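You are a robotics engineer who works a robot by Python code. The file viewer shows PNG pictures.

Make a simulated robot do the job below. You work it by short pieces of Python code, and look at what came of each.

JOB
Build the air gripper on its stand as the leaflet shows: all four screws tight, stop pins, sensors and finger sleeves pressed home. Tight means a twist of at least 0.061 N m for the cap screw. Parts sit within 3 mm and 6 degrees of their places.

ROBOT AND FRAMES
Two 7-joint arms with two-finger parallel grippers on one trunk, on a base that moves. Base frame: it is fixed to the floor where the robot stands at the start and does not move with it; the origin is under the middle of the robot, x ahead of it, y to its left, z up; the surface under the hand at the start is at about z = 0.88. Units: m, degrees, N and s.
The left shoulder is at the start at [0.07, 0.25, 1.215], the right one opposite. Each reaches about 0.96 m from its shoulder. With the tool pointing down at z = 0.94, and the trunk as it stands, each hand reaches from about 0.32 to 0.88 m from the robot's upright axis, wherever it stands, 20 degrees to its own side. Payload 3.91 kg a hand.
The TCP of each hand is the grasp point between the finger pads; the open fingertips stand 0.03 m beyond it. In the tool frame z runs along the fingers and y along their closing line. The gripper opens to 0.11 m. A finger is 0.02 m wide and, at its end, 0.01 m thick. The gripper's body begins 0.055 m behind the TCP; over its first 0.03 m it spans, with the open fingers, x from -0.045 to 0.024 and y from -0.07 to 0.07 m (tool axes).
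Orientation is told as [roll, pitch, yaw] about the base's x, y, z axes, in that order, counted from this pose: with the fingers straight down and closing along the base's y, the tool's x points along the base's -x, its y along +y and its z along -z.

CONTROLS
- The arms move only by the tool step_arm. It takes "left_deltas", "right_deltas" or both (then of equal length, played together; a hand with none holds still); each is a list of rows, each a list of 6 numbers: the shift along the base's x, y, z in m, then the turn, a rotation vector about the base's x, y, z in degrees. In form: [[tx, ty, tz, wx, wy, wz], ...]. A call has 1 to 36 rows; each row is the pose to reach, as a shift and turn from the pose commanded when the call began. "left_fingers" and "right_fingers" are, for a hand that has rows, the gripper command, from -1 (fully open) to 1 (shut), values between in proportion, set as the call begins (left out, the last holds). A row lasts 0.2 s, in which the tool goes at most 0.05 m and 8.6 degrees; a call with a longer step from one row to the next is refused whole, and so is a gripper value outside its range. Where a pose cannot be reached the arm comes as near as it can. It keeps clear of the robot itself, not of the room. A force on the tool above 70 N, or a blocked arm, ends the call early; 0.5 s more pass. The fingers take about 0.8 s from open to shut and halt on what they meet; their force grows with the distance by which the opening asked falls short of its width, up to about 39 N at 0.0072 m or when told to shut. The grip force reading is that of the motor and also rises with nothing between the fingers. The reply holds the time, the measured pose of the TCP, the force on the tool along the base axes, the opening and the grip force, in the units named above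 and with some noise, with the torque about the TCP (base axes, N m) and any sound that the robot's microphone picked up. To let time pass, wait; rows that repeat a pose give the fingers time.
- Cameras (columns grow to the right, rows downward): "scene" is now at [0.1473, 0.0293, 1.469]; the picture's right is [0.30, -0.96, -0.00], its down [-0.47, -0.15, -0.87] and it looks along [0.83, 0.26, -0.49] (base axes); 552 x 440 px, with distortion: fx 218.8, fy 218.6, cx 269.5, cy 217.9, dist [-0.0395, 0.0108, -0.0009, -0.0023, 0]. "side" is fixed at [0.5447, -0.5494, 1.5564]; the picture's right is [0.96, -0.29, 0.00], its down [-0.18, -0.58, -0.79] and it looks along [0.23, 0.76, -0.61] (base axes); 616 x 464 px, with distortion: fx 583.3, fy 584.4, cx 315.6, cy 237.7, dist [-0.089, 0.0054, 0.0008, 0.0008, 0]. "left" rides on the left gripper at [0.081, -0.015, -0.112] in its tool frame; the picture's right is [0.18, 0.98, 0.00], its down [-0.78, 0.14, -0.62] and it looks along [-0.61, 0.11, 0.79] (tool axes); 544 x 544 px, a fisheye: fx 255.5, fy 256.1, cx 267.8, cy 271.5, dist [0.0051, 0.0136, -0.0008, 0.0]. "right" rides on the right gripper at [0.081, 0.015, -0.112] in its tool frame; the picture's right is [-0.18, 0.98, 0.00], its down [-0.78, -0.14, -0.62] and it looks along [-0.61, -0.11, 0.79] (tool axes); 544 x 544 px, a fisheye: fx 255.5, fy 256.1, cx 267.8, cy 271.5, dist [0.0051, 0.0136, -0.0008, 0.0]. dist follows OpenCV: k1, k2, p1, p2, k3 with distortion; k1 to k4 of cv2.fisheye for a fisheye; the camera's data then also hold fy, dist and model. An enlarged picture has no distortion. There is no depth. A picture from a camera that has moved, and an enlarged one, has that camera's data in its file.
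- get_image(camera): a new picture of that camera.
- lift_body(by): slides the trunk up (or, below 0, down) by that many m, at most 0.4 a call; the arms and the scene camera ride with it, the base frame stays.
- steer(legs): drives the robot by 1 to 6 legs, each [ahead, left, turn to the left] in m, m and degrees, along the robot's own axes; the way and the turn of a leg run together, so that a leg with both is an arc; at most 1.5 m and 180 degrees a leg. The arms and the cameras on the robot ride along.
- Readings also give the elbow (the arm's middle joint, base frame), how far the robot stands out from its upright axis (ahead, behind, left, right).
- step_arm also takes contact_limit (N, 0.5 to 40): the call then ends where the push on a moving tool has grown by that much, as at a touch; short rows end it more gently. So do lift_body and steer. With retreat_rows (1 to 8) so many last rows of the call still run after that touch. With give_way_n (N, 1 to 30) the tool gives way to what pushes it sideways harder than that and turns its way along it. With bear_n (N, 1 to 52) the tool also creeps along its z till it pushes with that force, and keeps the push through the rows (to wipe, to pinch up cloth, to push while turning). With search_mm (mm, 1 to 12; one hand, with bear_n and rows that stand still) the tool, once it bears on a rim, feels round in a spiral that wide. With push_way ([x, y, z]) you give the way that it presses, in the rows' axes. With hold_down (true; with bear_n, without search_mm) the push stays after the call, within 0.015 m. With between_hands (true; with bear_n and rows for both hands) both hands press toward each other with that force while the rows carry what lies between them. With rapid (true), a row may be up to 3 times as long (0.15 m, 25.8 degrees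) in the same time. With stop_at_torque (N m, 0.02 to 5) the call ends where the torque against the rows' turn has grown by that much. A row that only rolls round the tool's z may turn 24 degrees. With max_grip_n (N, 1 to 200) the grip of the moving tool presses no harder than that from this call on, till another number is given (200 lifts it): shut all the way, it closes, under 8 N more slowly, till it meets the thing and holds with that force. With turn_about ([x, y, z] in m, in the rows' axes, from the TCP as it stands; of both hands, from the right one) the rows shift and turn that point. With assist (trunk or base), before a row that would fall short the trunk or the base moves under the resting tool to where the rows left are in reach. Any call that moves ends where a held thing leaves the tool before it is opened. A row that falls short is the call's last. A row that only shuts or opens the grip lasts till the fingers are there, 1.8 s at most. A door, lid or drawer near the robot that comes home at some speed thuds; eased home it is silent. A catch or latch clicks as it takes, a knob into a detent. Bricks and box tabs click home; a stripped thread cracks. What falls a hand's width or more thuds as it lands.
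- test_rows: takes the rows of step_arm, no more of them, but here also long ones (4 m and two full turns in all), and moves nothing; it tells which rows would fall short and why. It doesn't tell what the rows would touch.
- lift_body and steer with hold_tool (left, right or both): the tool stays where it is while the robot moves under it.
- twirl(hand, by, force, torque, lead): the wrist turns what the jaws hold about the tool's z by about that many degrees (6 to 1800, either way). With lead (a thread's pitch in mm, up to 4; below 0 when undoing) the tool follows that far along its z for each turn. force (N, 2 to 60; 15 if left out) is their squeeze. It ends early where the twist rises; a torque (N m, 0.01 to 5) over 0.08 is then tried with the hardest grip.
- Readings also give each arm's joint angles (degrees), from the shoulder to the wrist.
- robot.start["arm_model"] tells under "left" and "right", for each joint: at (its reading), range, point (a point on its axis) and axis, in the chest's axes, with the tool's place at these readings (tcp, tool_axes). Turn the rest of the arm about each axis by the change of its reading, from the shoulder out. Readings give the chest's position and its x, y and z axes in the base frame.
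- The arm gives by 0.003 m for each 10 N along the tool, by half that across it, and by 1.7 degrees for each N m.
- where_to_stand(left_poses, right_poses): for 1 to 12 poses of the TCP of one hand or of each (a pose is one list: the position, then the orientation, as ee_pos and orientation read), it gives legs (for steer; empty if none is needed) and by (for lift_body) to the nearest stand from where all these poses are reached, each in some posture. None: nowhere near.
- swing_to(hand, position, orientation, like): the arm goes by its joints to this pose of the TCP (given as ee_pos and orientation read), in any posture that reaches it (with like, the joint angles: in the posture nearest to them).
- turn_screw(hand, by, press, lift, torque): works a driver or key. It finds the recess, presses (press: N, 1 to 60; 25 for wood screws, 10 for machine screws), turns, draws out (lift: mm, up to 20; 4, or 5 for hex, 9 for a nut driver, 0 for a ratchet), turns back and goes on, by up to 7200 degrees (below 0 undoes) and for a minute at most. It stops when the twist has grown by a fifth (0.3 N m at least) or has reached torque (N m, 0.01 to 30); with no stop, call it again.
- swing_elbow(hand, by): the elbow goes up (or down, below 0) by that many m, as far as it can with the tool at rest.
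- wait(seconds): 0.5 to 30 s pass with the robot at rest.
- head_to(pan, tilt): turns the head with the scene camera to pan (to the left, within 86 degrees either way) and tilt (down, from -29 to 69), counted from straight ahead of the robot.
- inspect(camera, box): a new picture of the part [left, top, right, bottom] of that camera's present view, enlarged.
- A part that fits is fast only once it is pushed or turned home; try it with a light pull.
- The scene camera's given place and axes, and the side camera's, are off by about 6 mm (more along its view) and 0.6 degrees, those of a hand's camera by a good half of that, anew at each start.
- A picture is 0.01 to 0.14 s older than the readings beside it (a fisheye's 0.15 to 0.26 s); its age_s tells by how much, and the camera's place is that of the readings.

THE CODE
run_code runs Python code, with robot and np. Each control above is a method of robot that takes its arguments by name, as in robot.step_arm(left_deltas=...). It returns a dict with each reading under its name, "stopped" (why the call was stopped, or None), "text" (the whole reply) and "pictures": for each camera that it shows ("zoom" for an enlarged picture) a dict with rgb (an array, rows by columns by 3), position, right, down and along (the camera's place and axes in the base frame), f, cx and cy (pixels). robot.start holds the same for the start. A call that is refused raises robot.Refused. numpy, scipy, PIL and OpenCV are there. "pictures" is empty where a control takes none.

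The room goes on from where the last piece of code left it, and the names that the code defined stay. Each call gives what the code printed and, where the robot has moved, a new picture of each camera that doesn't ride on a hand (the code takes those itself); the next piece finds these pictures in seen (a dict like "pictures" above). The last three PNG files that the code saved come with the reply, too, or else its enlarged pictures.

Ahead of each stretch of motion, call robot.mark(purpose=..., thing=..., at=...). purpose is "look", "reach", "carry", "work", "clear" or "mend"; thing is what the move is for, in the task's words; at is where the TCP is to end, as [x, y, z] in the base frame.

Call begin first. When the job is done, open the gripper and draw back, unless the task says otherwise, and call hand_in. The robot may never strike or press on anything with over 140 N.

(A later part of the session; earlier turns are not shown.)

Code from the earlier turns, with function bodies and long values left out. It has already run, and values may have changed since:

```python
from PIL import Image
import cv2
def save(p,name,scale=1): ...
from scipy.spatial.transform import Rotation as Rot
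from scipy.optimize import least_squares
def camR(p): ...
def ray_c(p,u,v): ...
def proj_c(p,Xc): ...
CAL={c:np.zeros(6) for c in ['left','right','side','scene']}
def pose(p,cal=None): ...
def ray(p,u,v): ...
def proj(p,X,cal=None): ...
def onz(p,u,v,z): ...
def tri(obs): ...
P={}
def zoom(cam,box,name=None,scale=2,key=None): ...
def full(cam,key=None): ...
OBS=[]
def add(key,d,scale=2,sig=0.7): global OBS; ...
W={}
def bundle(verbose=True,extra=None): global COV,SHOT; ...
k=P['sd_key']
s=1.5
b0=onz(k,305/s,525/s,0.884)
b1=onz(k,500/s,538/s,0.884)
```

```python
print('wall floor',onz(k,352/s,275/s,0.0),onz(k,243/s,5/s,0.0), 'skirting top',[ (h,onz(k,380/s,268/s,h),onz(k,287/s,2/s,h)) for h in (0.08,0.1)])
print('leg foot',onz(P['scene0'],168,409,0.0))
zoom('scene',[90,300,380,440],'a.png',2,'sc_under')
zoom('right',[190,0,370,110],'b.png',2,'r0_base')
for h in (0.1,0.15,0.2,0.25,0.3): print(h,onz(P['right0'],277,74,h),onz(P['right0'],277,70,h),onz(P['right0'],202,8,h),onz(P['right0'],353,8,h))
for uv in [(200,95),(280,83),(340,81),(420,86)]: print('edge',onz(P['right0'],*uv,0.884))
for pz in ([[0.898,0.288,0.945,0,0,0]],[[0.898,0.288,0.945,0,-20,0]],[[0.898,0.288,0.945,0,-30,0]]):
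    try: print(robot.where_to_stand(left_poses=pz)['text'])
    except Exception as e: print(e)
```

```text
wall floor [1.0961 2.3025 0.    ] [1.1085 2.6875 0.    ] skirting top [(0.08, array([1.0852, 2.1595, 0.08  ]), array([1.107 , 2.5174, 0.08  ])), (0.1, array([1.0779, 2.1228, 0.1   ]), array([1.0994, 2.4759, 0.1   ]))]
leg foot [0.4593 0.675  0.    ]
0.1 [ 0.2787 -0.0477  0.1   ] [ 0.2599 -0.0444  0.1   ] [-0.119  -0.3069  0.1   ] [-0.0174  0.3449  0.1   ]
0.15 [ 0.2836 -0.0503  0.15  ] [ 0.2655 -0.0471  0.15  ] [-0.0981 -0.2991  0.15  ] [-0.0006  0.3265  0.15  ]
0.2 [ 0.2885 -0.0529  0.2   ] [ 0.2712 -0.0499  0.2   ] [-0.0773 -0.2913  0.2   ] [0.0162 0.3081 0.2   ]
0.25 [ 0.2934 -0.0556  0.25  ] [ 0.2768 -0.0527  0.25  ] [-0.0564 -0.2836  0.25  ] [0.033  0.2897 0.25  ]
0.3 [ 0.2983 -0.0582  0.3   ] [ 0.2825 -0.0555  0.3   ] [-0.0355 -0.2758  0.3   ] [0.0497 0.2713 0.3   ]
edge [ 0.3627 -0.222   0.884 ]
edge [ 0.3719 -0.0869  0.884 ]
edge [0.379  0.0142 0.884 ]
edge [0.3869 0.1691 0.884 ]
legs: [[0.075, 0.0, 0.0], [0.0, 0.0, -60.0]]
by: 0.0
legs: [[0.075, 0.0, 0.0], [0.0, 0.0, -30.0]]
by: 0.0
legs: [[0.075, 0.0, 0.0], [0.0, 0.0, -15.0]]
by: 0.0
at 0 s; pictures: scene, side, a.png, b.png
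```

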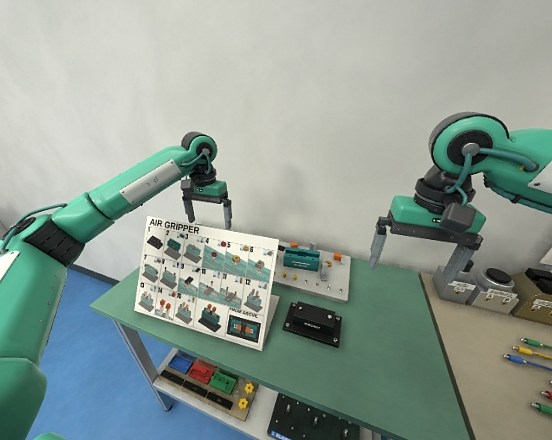

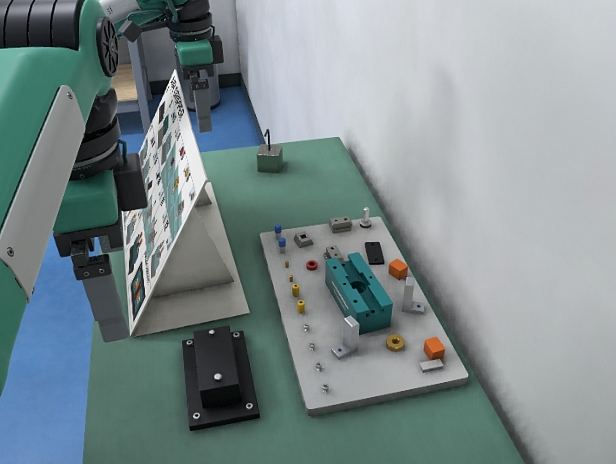

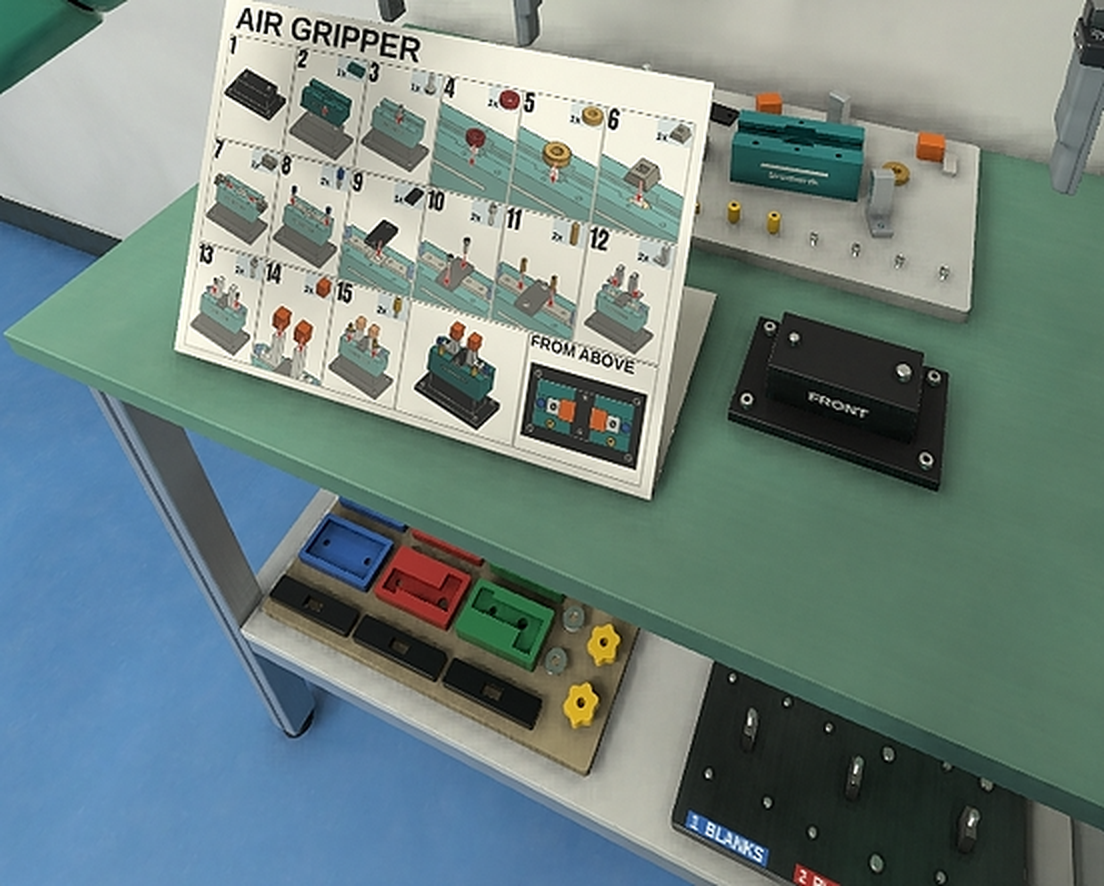

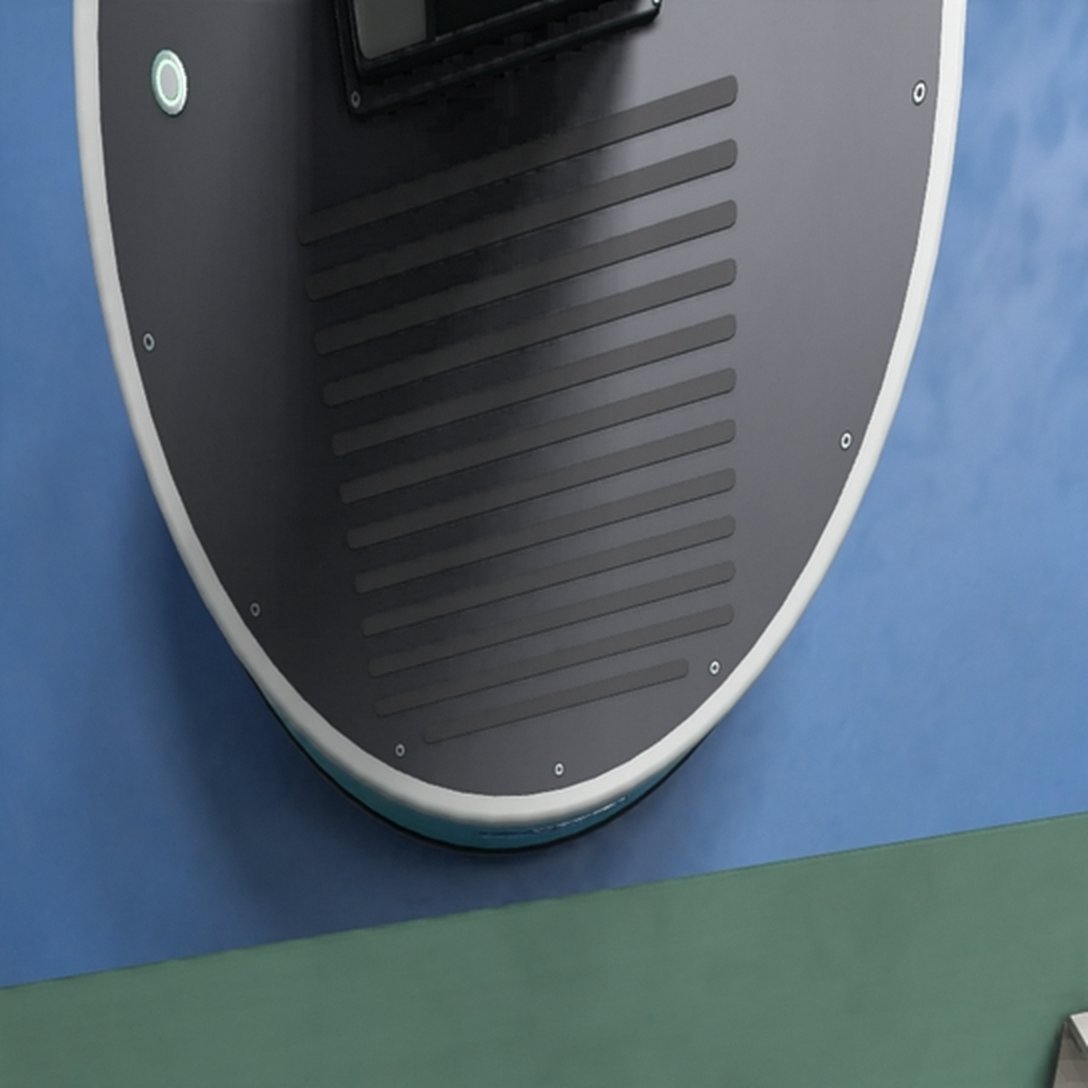

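```python
def draw(p,pts,name,scale=2,lines=None,r=3):
    im=cv2.resize(np.ascontiguousarray(p['rgb']).astype('uint8'),None,fx=scale,fy=scale,interpolation=cv2.INTER_LANCZOS4)
    def S(X): return (proj(p,X)+.5)*scale-.5
    for n,X in (pts or {}).items():
        u,v=S(X)[0]
        if abs(u)<5000 and abs(v)<5000:
            cv2.drawMarker(im,(int(round(u)),int(round(v))),(255,0,255),cv2.MARKER_CROSS,4*r,1); cv2.putText(im,str(n),(int(u)+6,int(v)-6),0,0.45,(255,0,255),1,cv2.LINE_AA)
    for L in (lines or []):
        col=(255,255,0)
        if isinstance(L,tuple): L,col=L
        uv=S(np.array(L))
        if np.abs(uv).max()<20000: cv2.polylines(im,[np.round(uv*16).astype(np.int32)],False,col,1,cv2.LINE_AA,4)
    Image.fromarray(im).save(name)
def boxl(o,R,lo,hi):
    c=np.array([[x,y,z] for x in (lo[0],hi[0]) for y in (lo[1],hi[1]) for z in (lo[2],hi[2])])@R.T+o
    return [c[[0,1,3,2,0]],c[[4,5,7,6,4]],c[[0,4]],c[[1,5]],c[[2,6]],c[[3,7]]]
R0=np.diag([-1.,1,-1])
def toolR(rpy): return Rot.from_euler('xyz',rpy,degrees=True).as_matrix()@R0
st=robot.start
def handlines(r,h):
    o=np.array(r[h+'_ee_pos']); R=toolR(r[h+'_orientation']); w=r[h+'_width']/2
    return boxl(o,R,[-.045,-.07,-.085],[.024,.07,-.055])+boxl(o,R,[-.01,w,0],[.01,w+.01,.03])+boxl(o,R,[-.01,-w-.01,0],[.01,-w,.03])+[np.array([o+R@[0,0,z] for z in (0,-.14,-.195)])]
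z=zoom('side',[0,50,260,350]); draw(z,{'cam':P['right0']['position']},'a.png',2,handlines(st,'right'))
z=zoom('scene',[360,100,530,290]); draw(z,{'cam':P['right0']['position']},'b.png',2,handlines(st,'right'))
z=zoom('side',[120,0,280,140]); draw(z,{'cam':P['left0']['position']},'c.png',2,handlines(st,'left'))
```

```text
at 0 s; pictures: a.png, b.png, c.png
```

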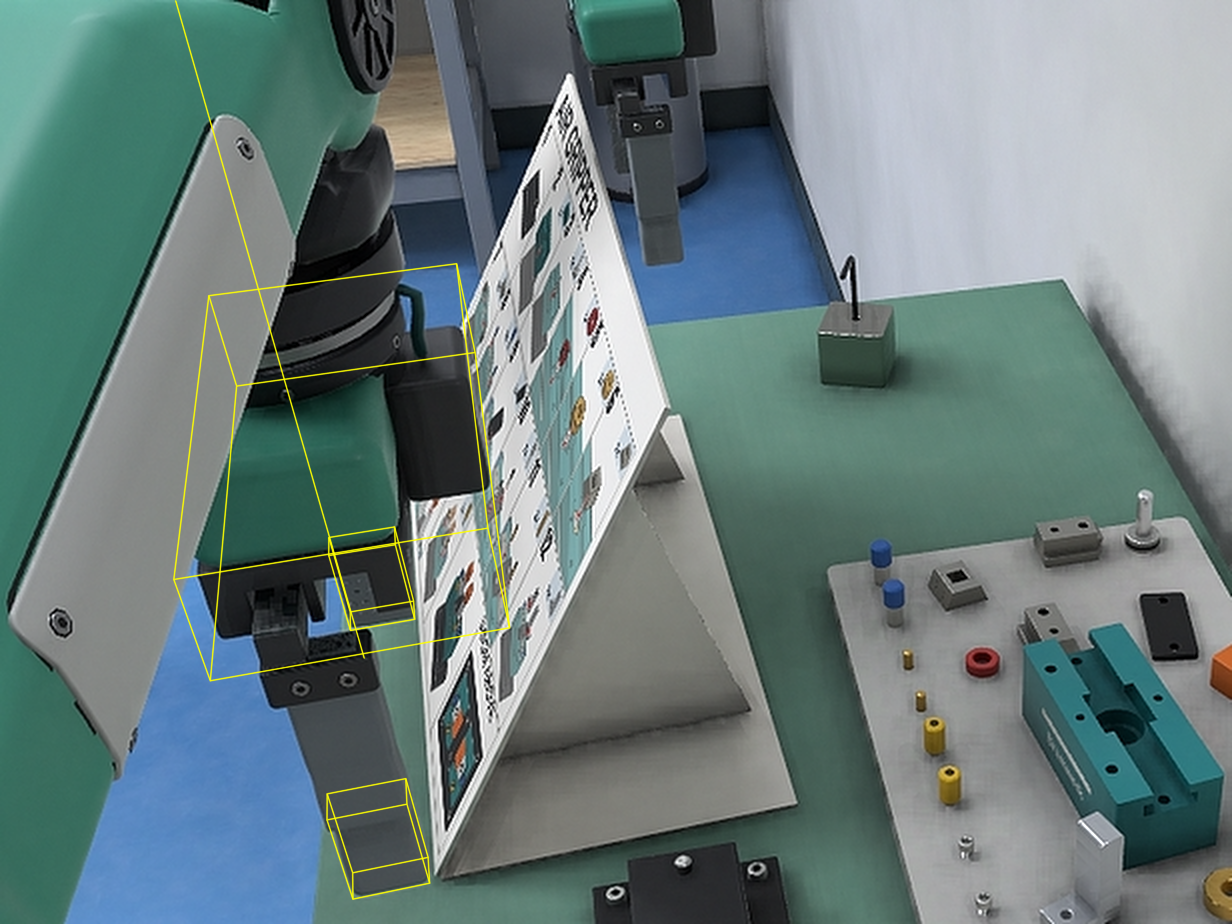

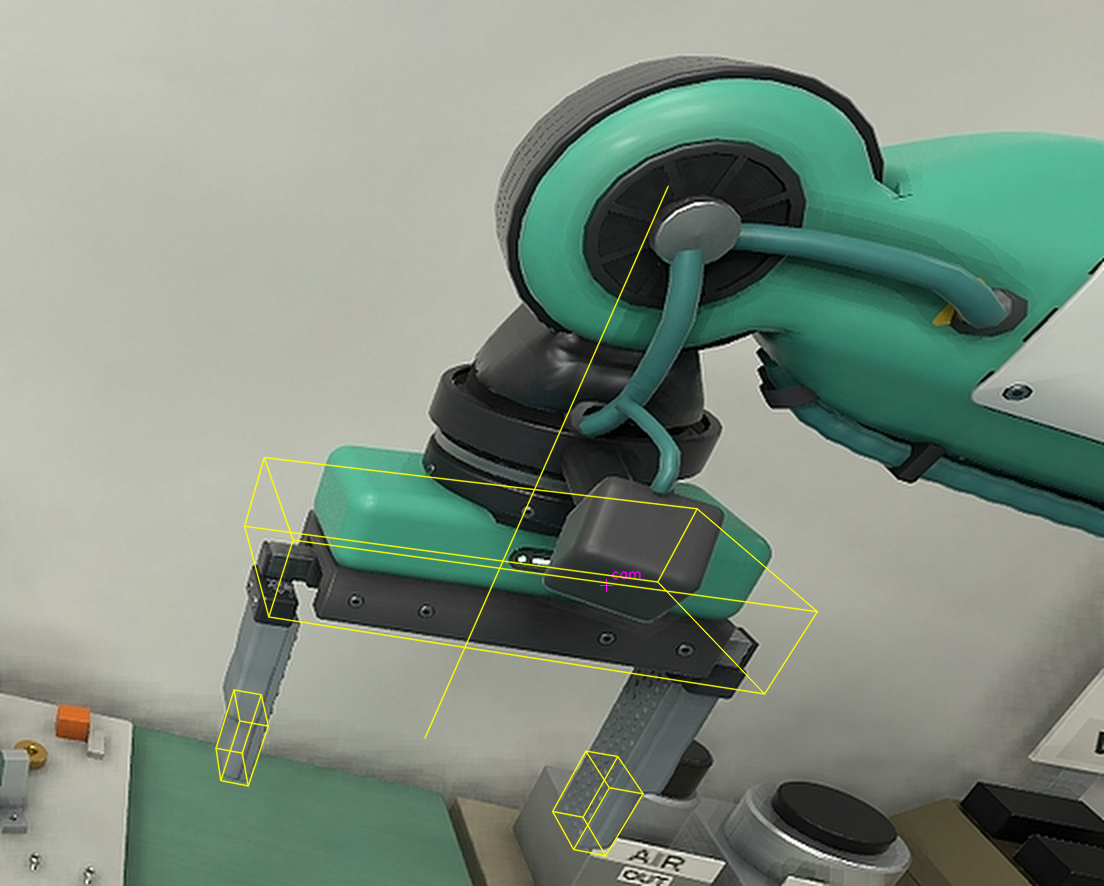

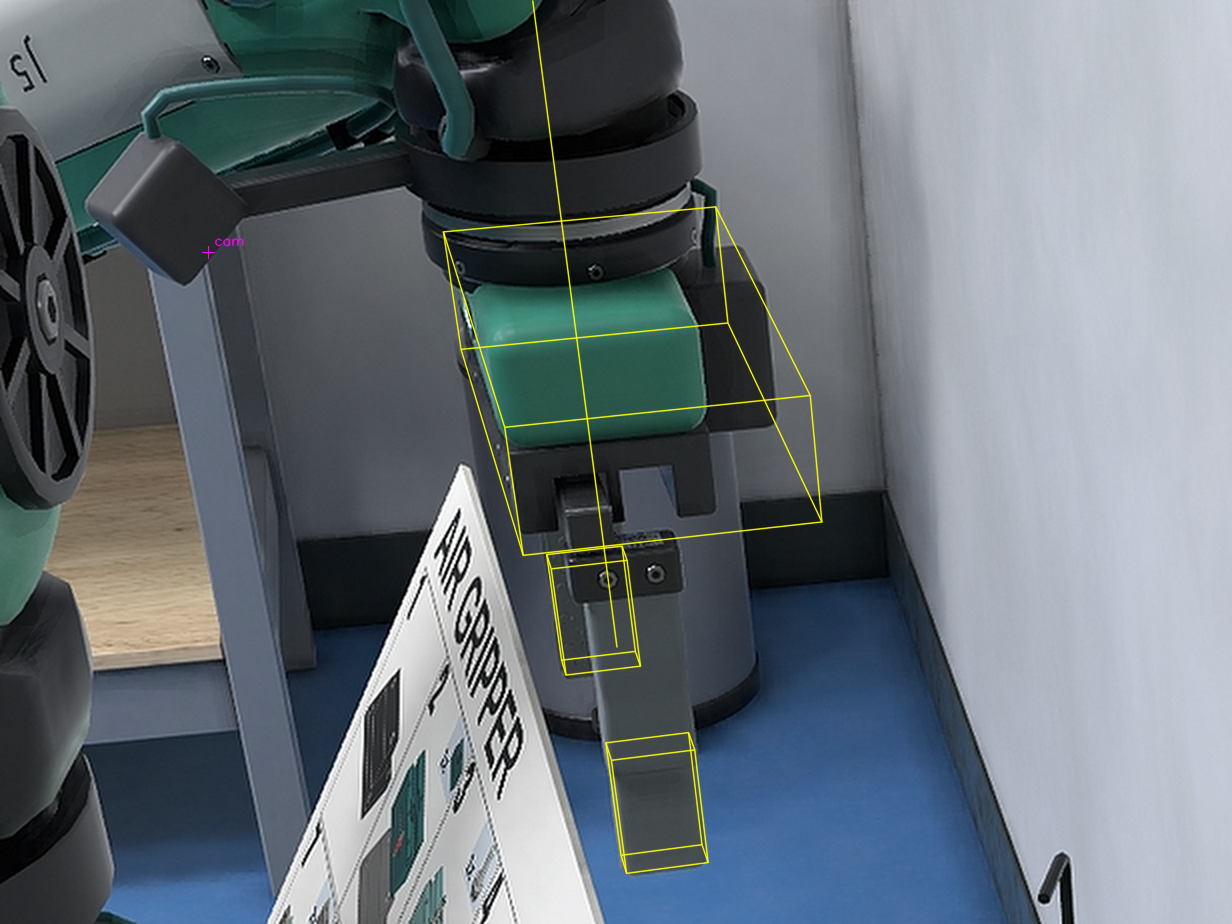

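```python
ST=dict(robot.start); SHOTN=[0]
def upd(r,quiet=False,h='left'):
    ST.update({k:v for k,v in r.items() if k!='pictures'}); SHOTN[0]+=1
    if not quiet:
        print('t',ST['time'],'stop:',r.get('stopped'),'| pos',np.array(ST[h+'_ee_pos']),'ori',ST[h+'_orientation'],'F',ST[h+'_ft_force'],'T',ST[h+'_torque'],'w',ST[h+'_width'],'g',ST[h+'_grip_force'])
        known=('time','left_','right_','trunk travel','robot x','stands out','chest','head pan')
        for l in r['text'].split('\n'):
            if not l.startswith(known): print('   >',l)
    return r
def zoom(cam,box,name=None,scale=2,key=None):
    r=robot.inspect(camera=cam,box=[int(round(b)) for b in box]); z=dict(r['pictures']['zoom']); z['cam']=cam; z['shot']=cam+str(SHOTN[0])
    if cam in('left','right'): z['tcp']=np.array(ST[cam+'_ee_pos']); z['ori']=np.array(ST[cam+'_orientation']); z['w']=ST[cam+'_width']
    if name: save(z,name,scale)
    if key: P[key]=z
    return z
def full(cam,key=None):
    z=dict(robot.get_image(camera=cam)['pictures'][cam]); z['cam']=cam; z['shot']=cam+str(SHOTN[0])
    if key: P[key]=z
    return z
robot.mark(purpose='reach',thing='gripper body',at=[0.785,0.10,1.34])
r=upd(robot.lift_body(by=0.17))
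r=upd(robot.steer(legs=[[0.085,0,-20]]))
print(r['text'])
```

```text
t 2.7 stop: None | pos [0.6204 0.3502 1.3396] ori [0.0, 0.1, 0.0] F [-0.2, -0.5, 0.7] T [0.04, -0.01, -0.03] w 0.1102 g 0.2
t 4.8 stop: None | pos [0.786  0.0983 1.339 ] ori [-0.1, 0.0, -20.3] F [-0.7, 0.3, -0.4] T [-0.01, 0.01, 0.02] w 0.1102 g 0.0
time: 4.8
left_ee_pos: [0.786, 0.0983, 1.339]
left_orientation: [-0.1, 0.0, -20.3]
left_ft_force: [-0.7, 0.3, -0.4]
left_torque: [-0.01, 0.01, 0.02]
left_width: 0.1102
left_grip_force: 0.0
left_joint angles: [88.2, 50.8, -65.1, 90.5, -91.1, 113.4, -140.8]
left_elbow: [0.5897, 0.3829, 1.3854]
right_ee_pos: [0.494, -0.304, 1.406]
right_orientation: [-0.1, 0.1, -20.2]
right_ft_force: [-0.3, 0.1, -0.2]
right_torque: [0.01, -0.01, -0.02]
right_width: 0.11
right_grip_force: 0.0
right_joint angles: [112.4, 37.1, -83.6, 109.9, -66.1, 102.0, -103.7]
right_elbow: [0.2706, -0.5903, 1.5126]
trunk travel left (down, up): [-0.82, 0.12]
robot x, y, heading: [0.0833, -0.0154, -20.4]
stands out: [0.676, 0.29, 0.632, 0.546]
chest position: [0.0902, -0.0163, 1.3861]
chest axes: [[0.938, -0.3467, -0.0041], [0.3467, 0.938, -0.0006], [0.004, -0.0009, 1.0]]
head pan, tilt: [17.2, 29.3]
at 5 s; pictures: scene, side
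```

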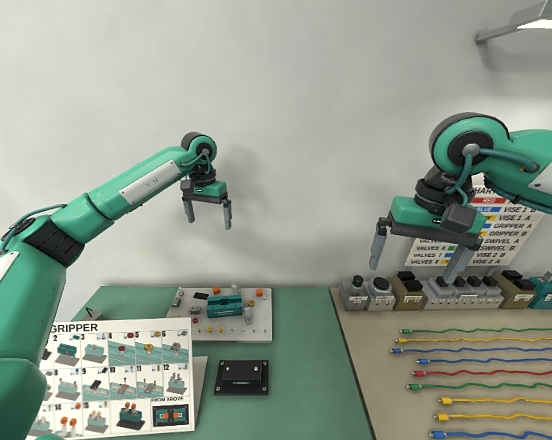

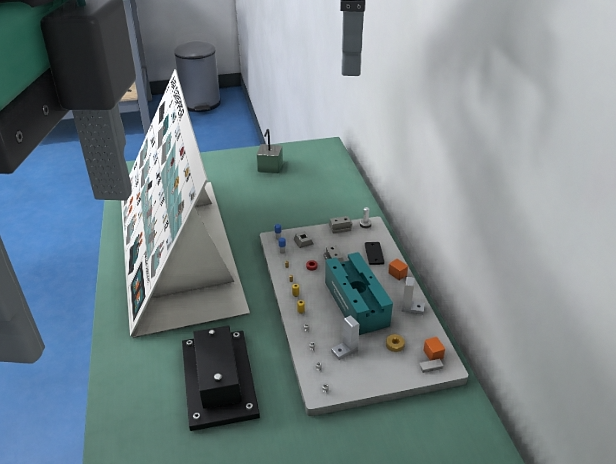

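```python
def look(cam,X,size,name=None,key=None,scale=2,pts=None,lines=None):
    f=full(cam); X=np.array(X,float); o,R=pose(f)
    d=X-o; d/=np.linalg.norm(d); a=np.cross(d,R[:,1]); a/=np.linalg.norm(a); b=np.cross(d,a)
    uv=proj(f,[X+size/2*(np.cos(t)*a+np.sin(t)*b) for t in np.linspace(0,2*np.pi,12)])
    H,Wd=f['rgb'].shape[:2]; lo=uv.min(0); hi=uv.max(0)
    box=[max(0,lo[0]),max(0,lo[1]),min(Wd,hi[0]),min(H,hi[1])]
    z=zoom(cam,box,None,scale,key)
    if name: draw(z,pts,name,scale,lines)
    return z
look('left',[0.80,0.235,0.905],0.22,'a.png','l1_far')
look('left',[0.80,0.02,0.905],0.24,'b.png','l1_near')
look('left',[0.568,0.013,0.92],0.17,'c.png','l1_stand')
```

```text
at 5 s; pictures: a.png, b.png, c.png
```

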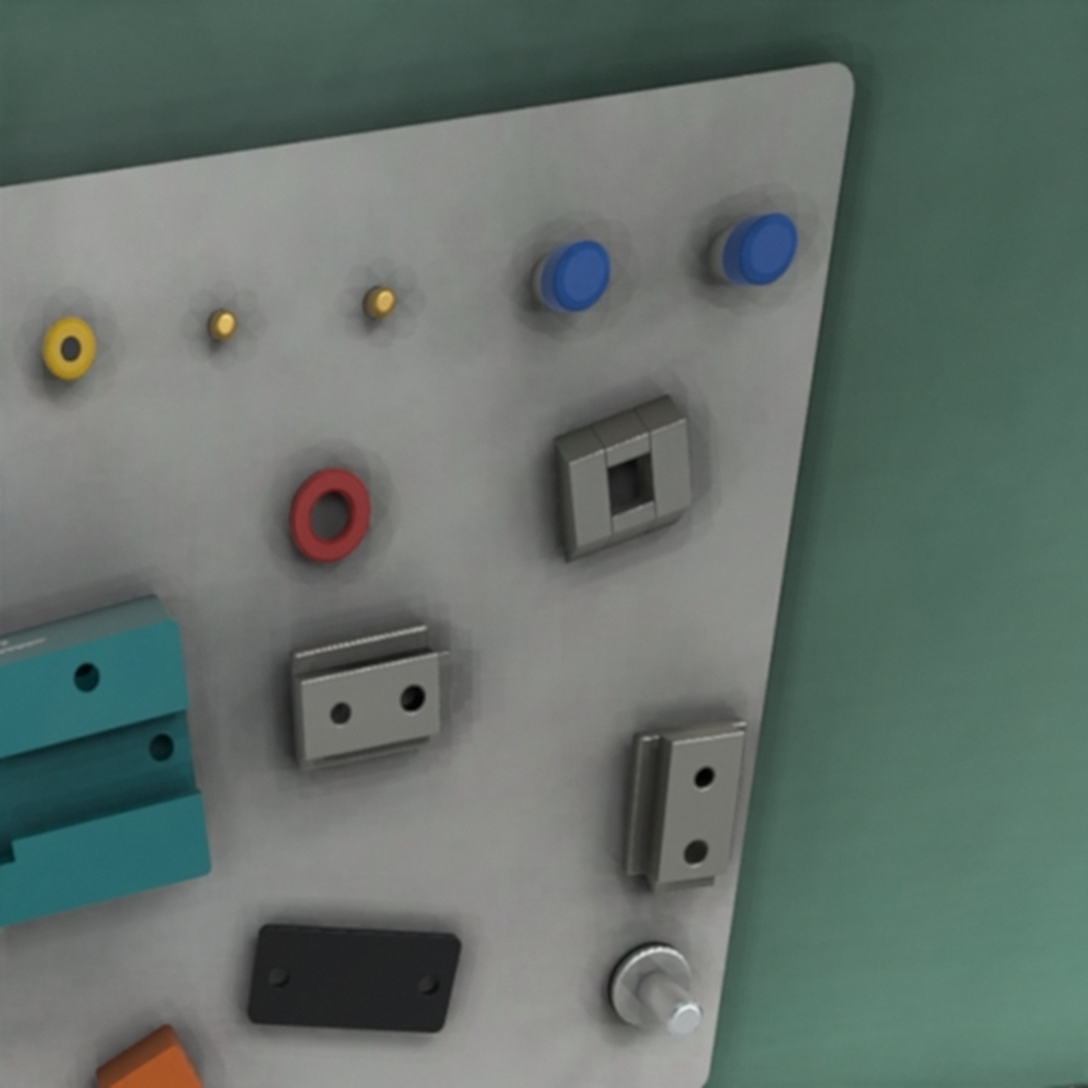

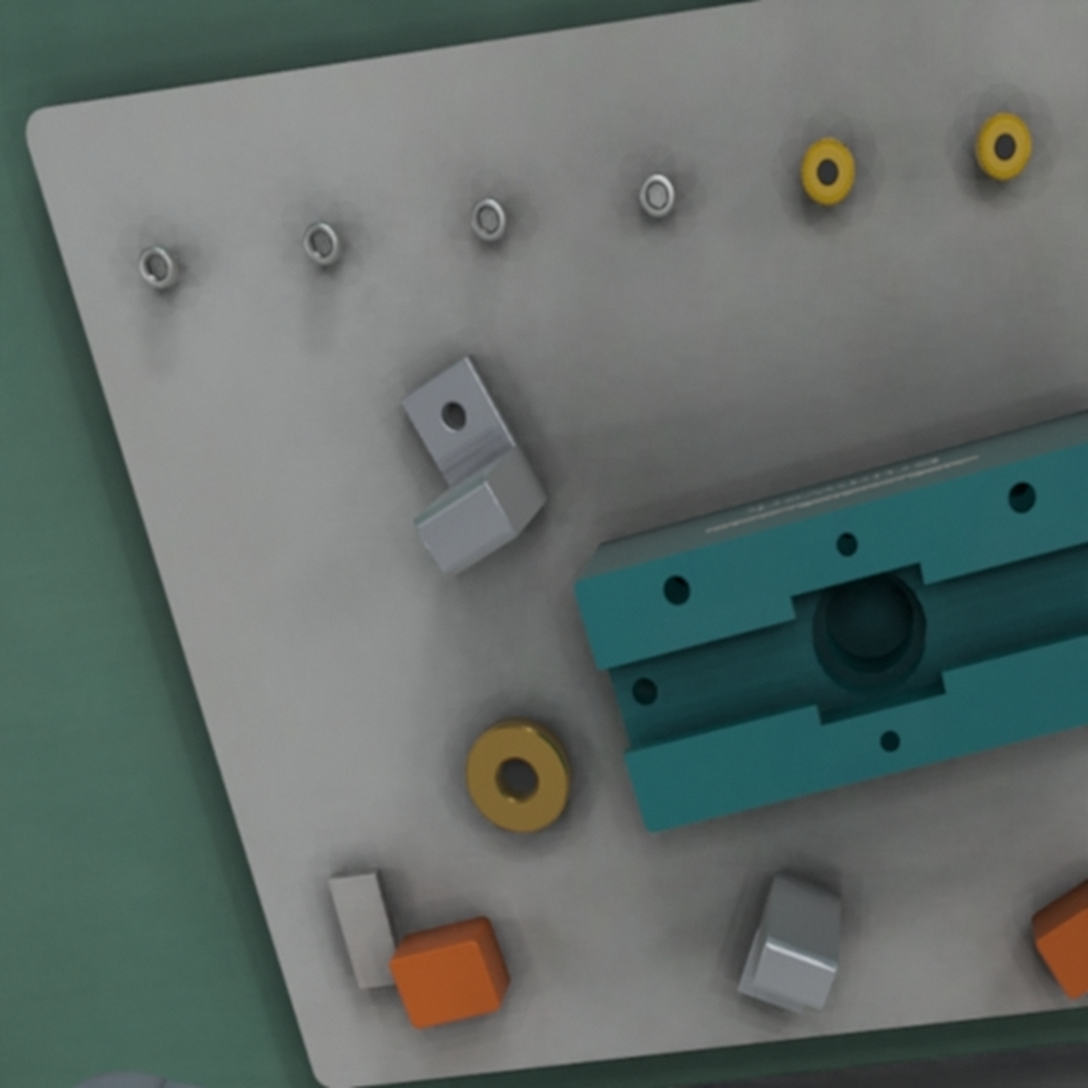

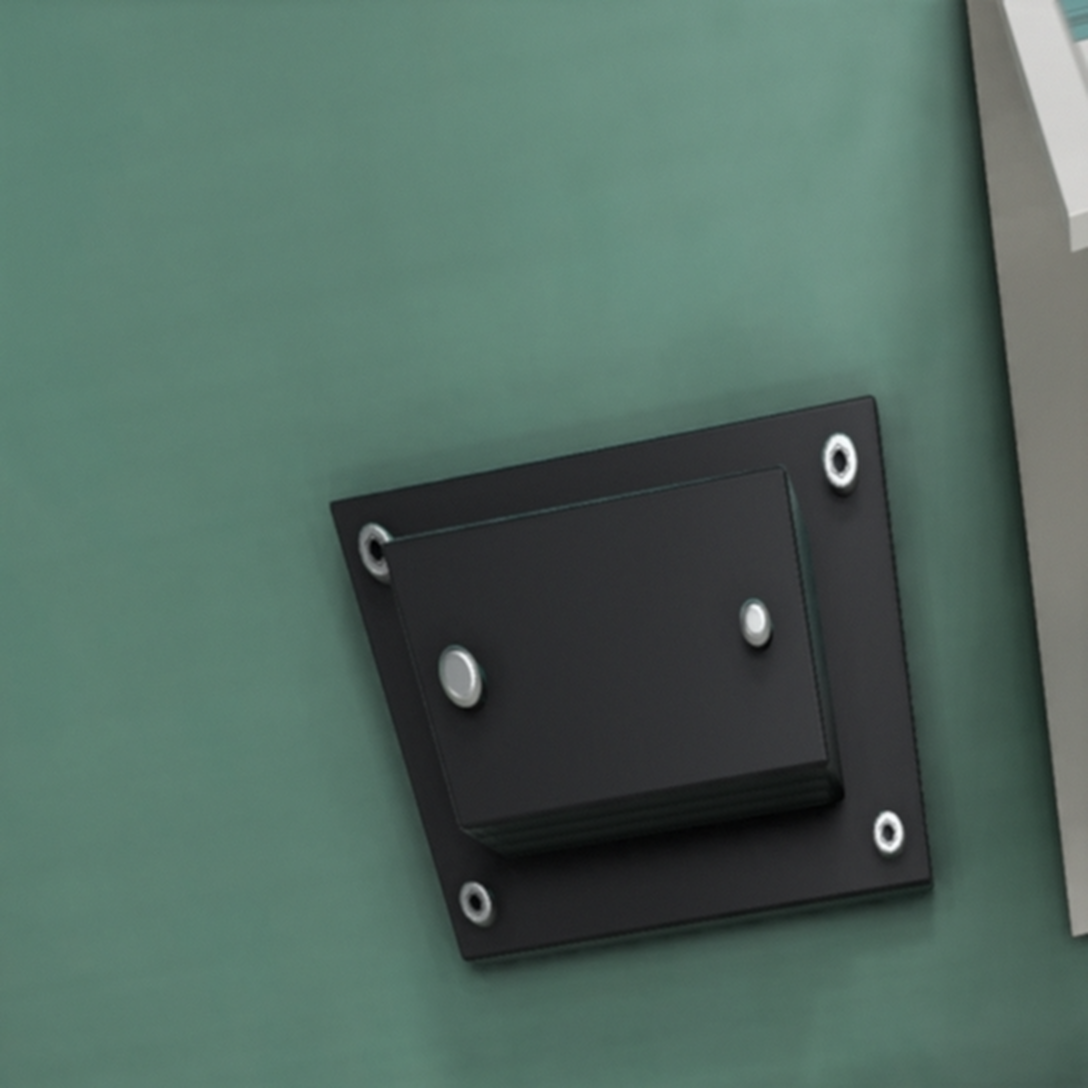

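```python
add('l1_far',dict(sen2=(71,348),d1=(226,324),d2=(384,301),st1=(582,274),st2=(769,247),red=(331,515),wedge=(631,483),jAs=(341,713),jAb=(413,697),jBs=(704,776),jBb=(696,852),pis=(684,1017),covR=(279,976),covL=(428,986),hSL=(87,677),hPL=(161,747)))
add('l1_near',dict(s1=(156,268),s2=(321,244),s3=(488,219),s4=(657,195),sen1=(828,172),sen2=(1005,146),f1h=(454,415),hSR=(677,590),hCF=(847,544),hSL=(1022,497),hCB=(890,741),hPR=(645,691),brass=(516,779)))
add('l1_stand',dict(pinL=(458,676),pinS=(755,621),bFL=(840,459),bBL=(888,832),bBR=(476,902),tFL=(783,469),tBL=(826,761),tBR=(461,826)))
bundle(False)
look('scene',[0.84,0.11,0.91],0.27,'a.png','sc1_tray')
look('scene',[0.568,0.013,0.92],0.17,'b.png','sc1_stand')
z=full('right','right1'); draw(z,{'stand':[0.568,0.013,0.95]},'c.png',1.5)
```

```text
rms px 0.53 worst [('r0_stand', 'tBL', np.float64(1.8)), ('r0_trayB', 'red', np.float64(1.8)), ('sd_far', 'red', np.float64(1.8)), ('r0_trayB', 'st2', np.float64(1.6)), ('sd_stand', 'tBL', np.float64(1.4))]
left [-2.26  0.51 -0.56] [ 0.01  0.01 -0.1 ]  sd [1.88 1.87 2.23] [0.13 0.13 0.12]
right [ 2.77 -2.37  0.93] [0.09 0.16 0.17]  sd [1.58 1.61 2.08] [0.15 0.15 0.13]
side [ 2.94 -2.06  1.62] [ 0.07 -0.17  0.08]  sd [2.34 2.32 2.2 ] [0.13 0.14 0.14]
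scene [ 1.84 -1.14 -5.  ] [ 0.03  0.72 -0.28]  sd [2.12 2.26 2.03] [0.17 0.17 0.16]
at 5 s; pictures: a.png, b.png, c.png
```

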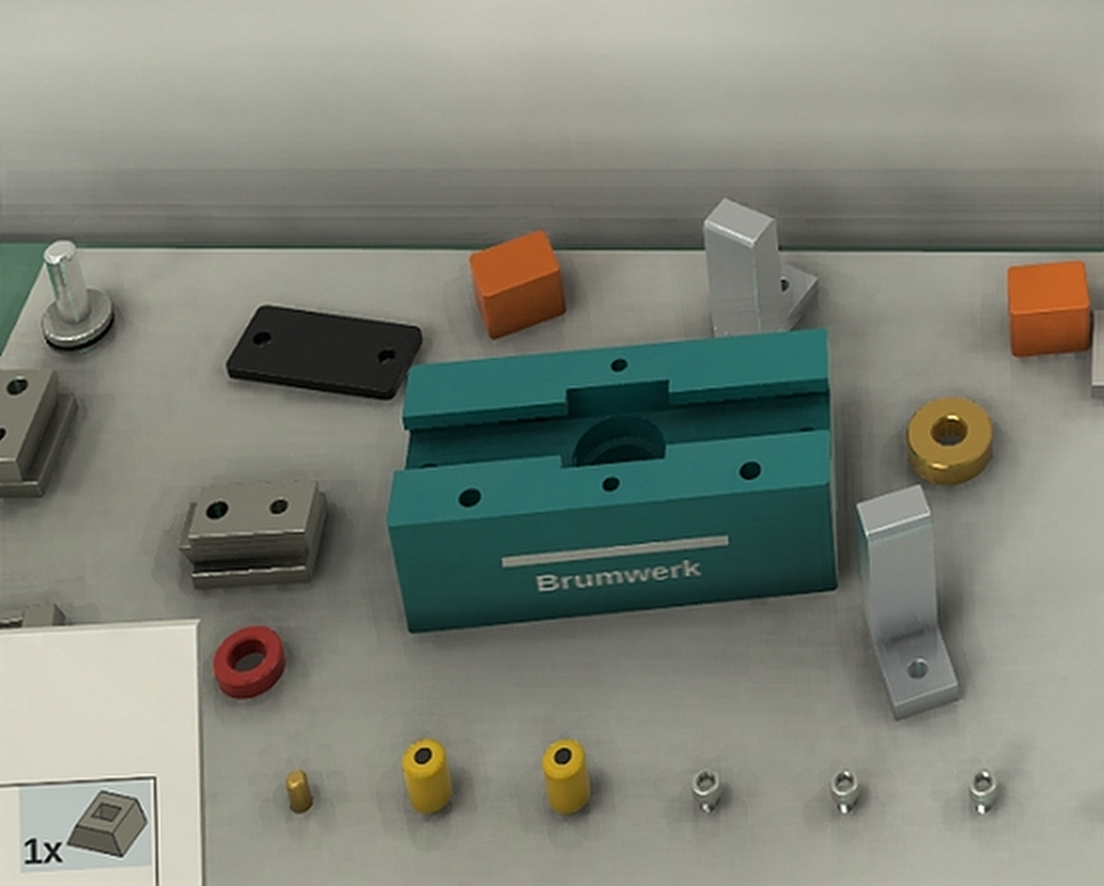

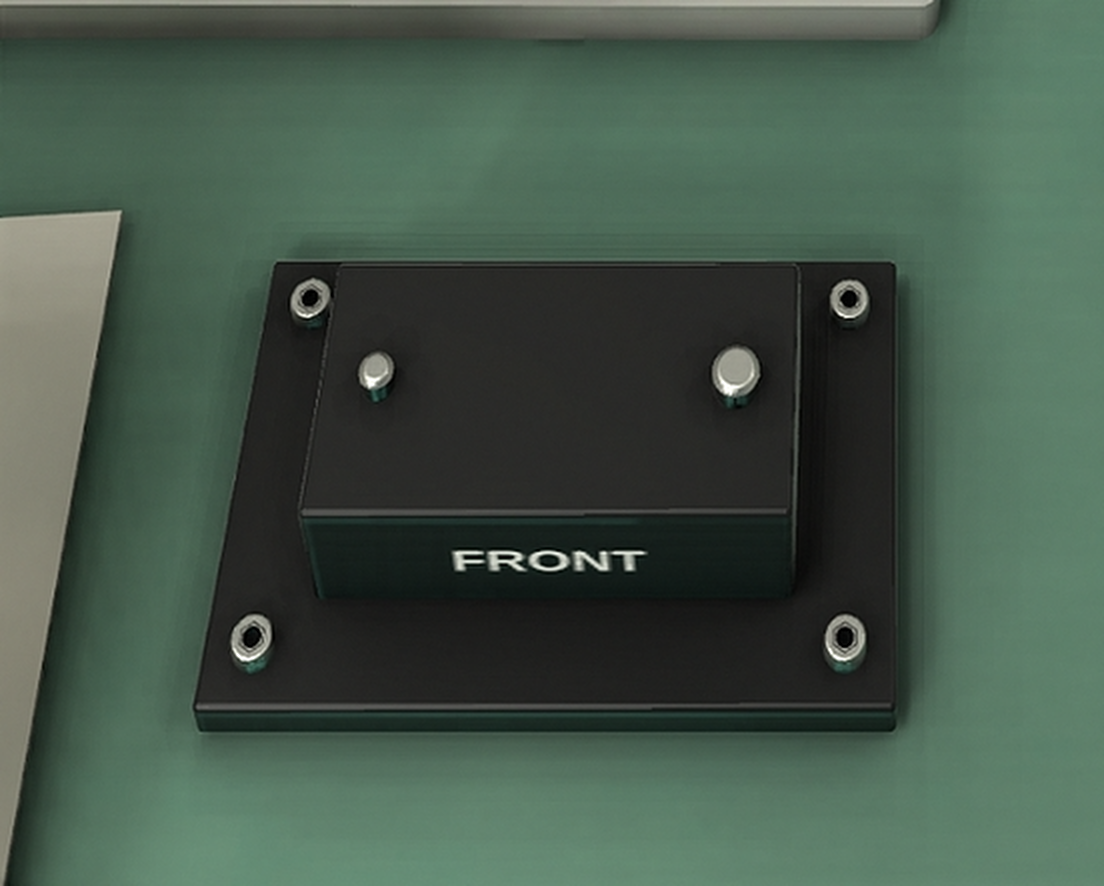

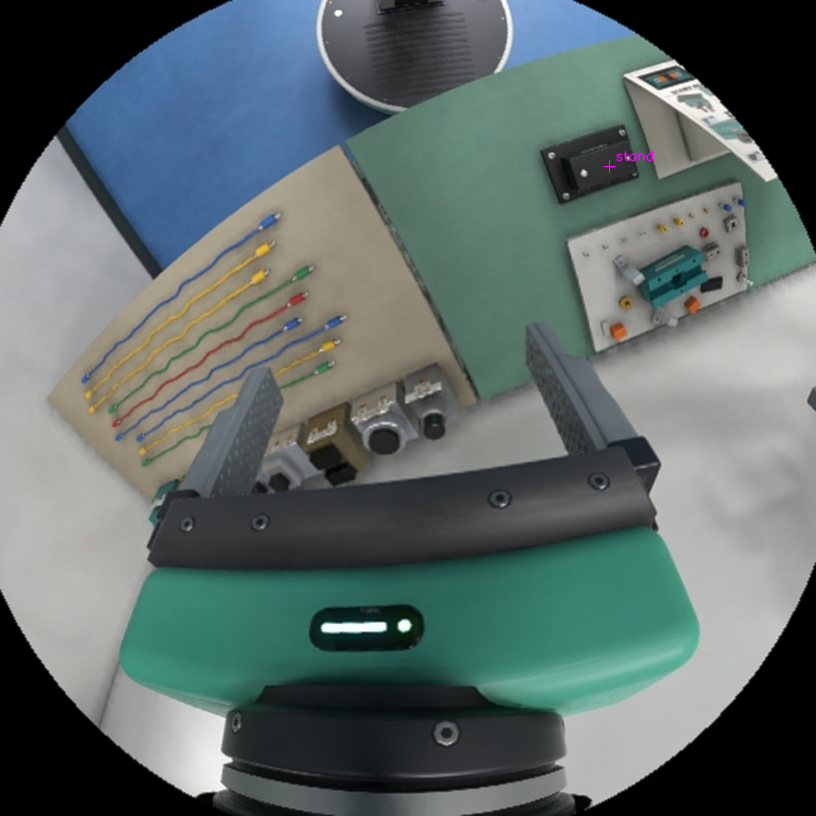

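```python
add('sc1_tray',dict(pis=(60,249),covL=(262,338),covR=(387,356),jBb=(17,386),jAb=(217,510),jAs=(279,506),hSL=(469,497),hCF=(611,484),hSR=(750,470),hCB=(619,365),brass=(949,427),f1h=(918,668),red=(247,654),d1=(296,775),sen2=(423,755),sen1=(563,755),s4=(706,779),s3=(845,779),s2=(983,779)))
add('sc1_stand',dict(pinS=(376,368),pinL=(736,370),bBL=(310,297),bBR=(849,299),bFL=(251,637),bFR=(845,637),tBL=(339,265),tBR=(799,265),tFL=(301,513),tFR=(793,513)))
bundle(False)
def tool(h='left'): return np.array(ST[h+'_ee_pos']),toolR(ST[h+'_orientation'])
def fingerlines(h='left'):
    o,R=tool(h); w=ST[h+'_width']/2
    return boxl(o,R,[-.01,w,0],[.01,w+.01,.03])+boxl(o,R,[-.01,-w-.01,0],[.01,-w,.03])
o,R=tool()
look('left',o+R@[0,0.057,0.02],0.045,'a.png','l1_fp',lines=fingerlines())
look('left',o+R@[0,-0.057,0.02],0.045,'b.png','l1_fm',lines=fingerlines())
look('side',o+R@[0,0,0.0],0.14,'c.png','s1_f',lines=fingerlines())
```

```text
rms px 0.57 worst [('sd_far', 'red', np.float64(2.1)), ('sc1_stand', 'tFR', np.float64(1.8)), ('r0_stand', 'tBL', np.float64(1.7)), ('r0_trayB', 'st2', np.float64(1.7)), ('r0_trayB', 'red', np.float64(1.5))]
left [-1.42  1.05 -0.49] [ 0.   -0.01 -0.08]  sd [1.77 1.87 2.2 ] [0.13 0.13 0.11]
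right [ 3.27 -3.26  0.34] [0.   0.11 0.2 ]  sd [1.47 1.61 2.04] [0.14 0.14 0.12]
side [ 2.11 -2.33  0.45] [ 0.06 -0.09  0.04]  sd [2.22 2.24 2.05] [0.12 0.13 0.14]
scene [-0.38 -0.05 -5.06] [ 0.08  0.83 -0.31]  sd [1.61 2.06 1.84] [0.14 0.14 0.12]
at 5 s; pictures: a.png, b.png, c.png
```

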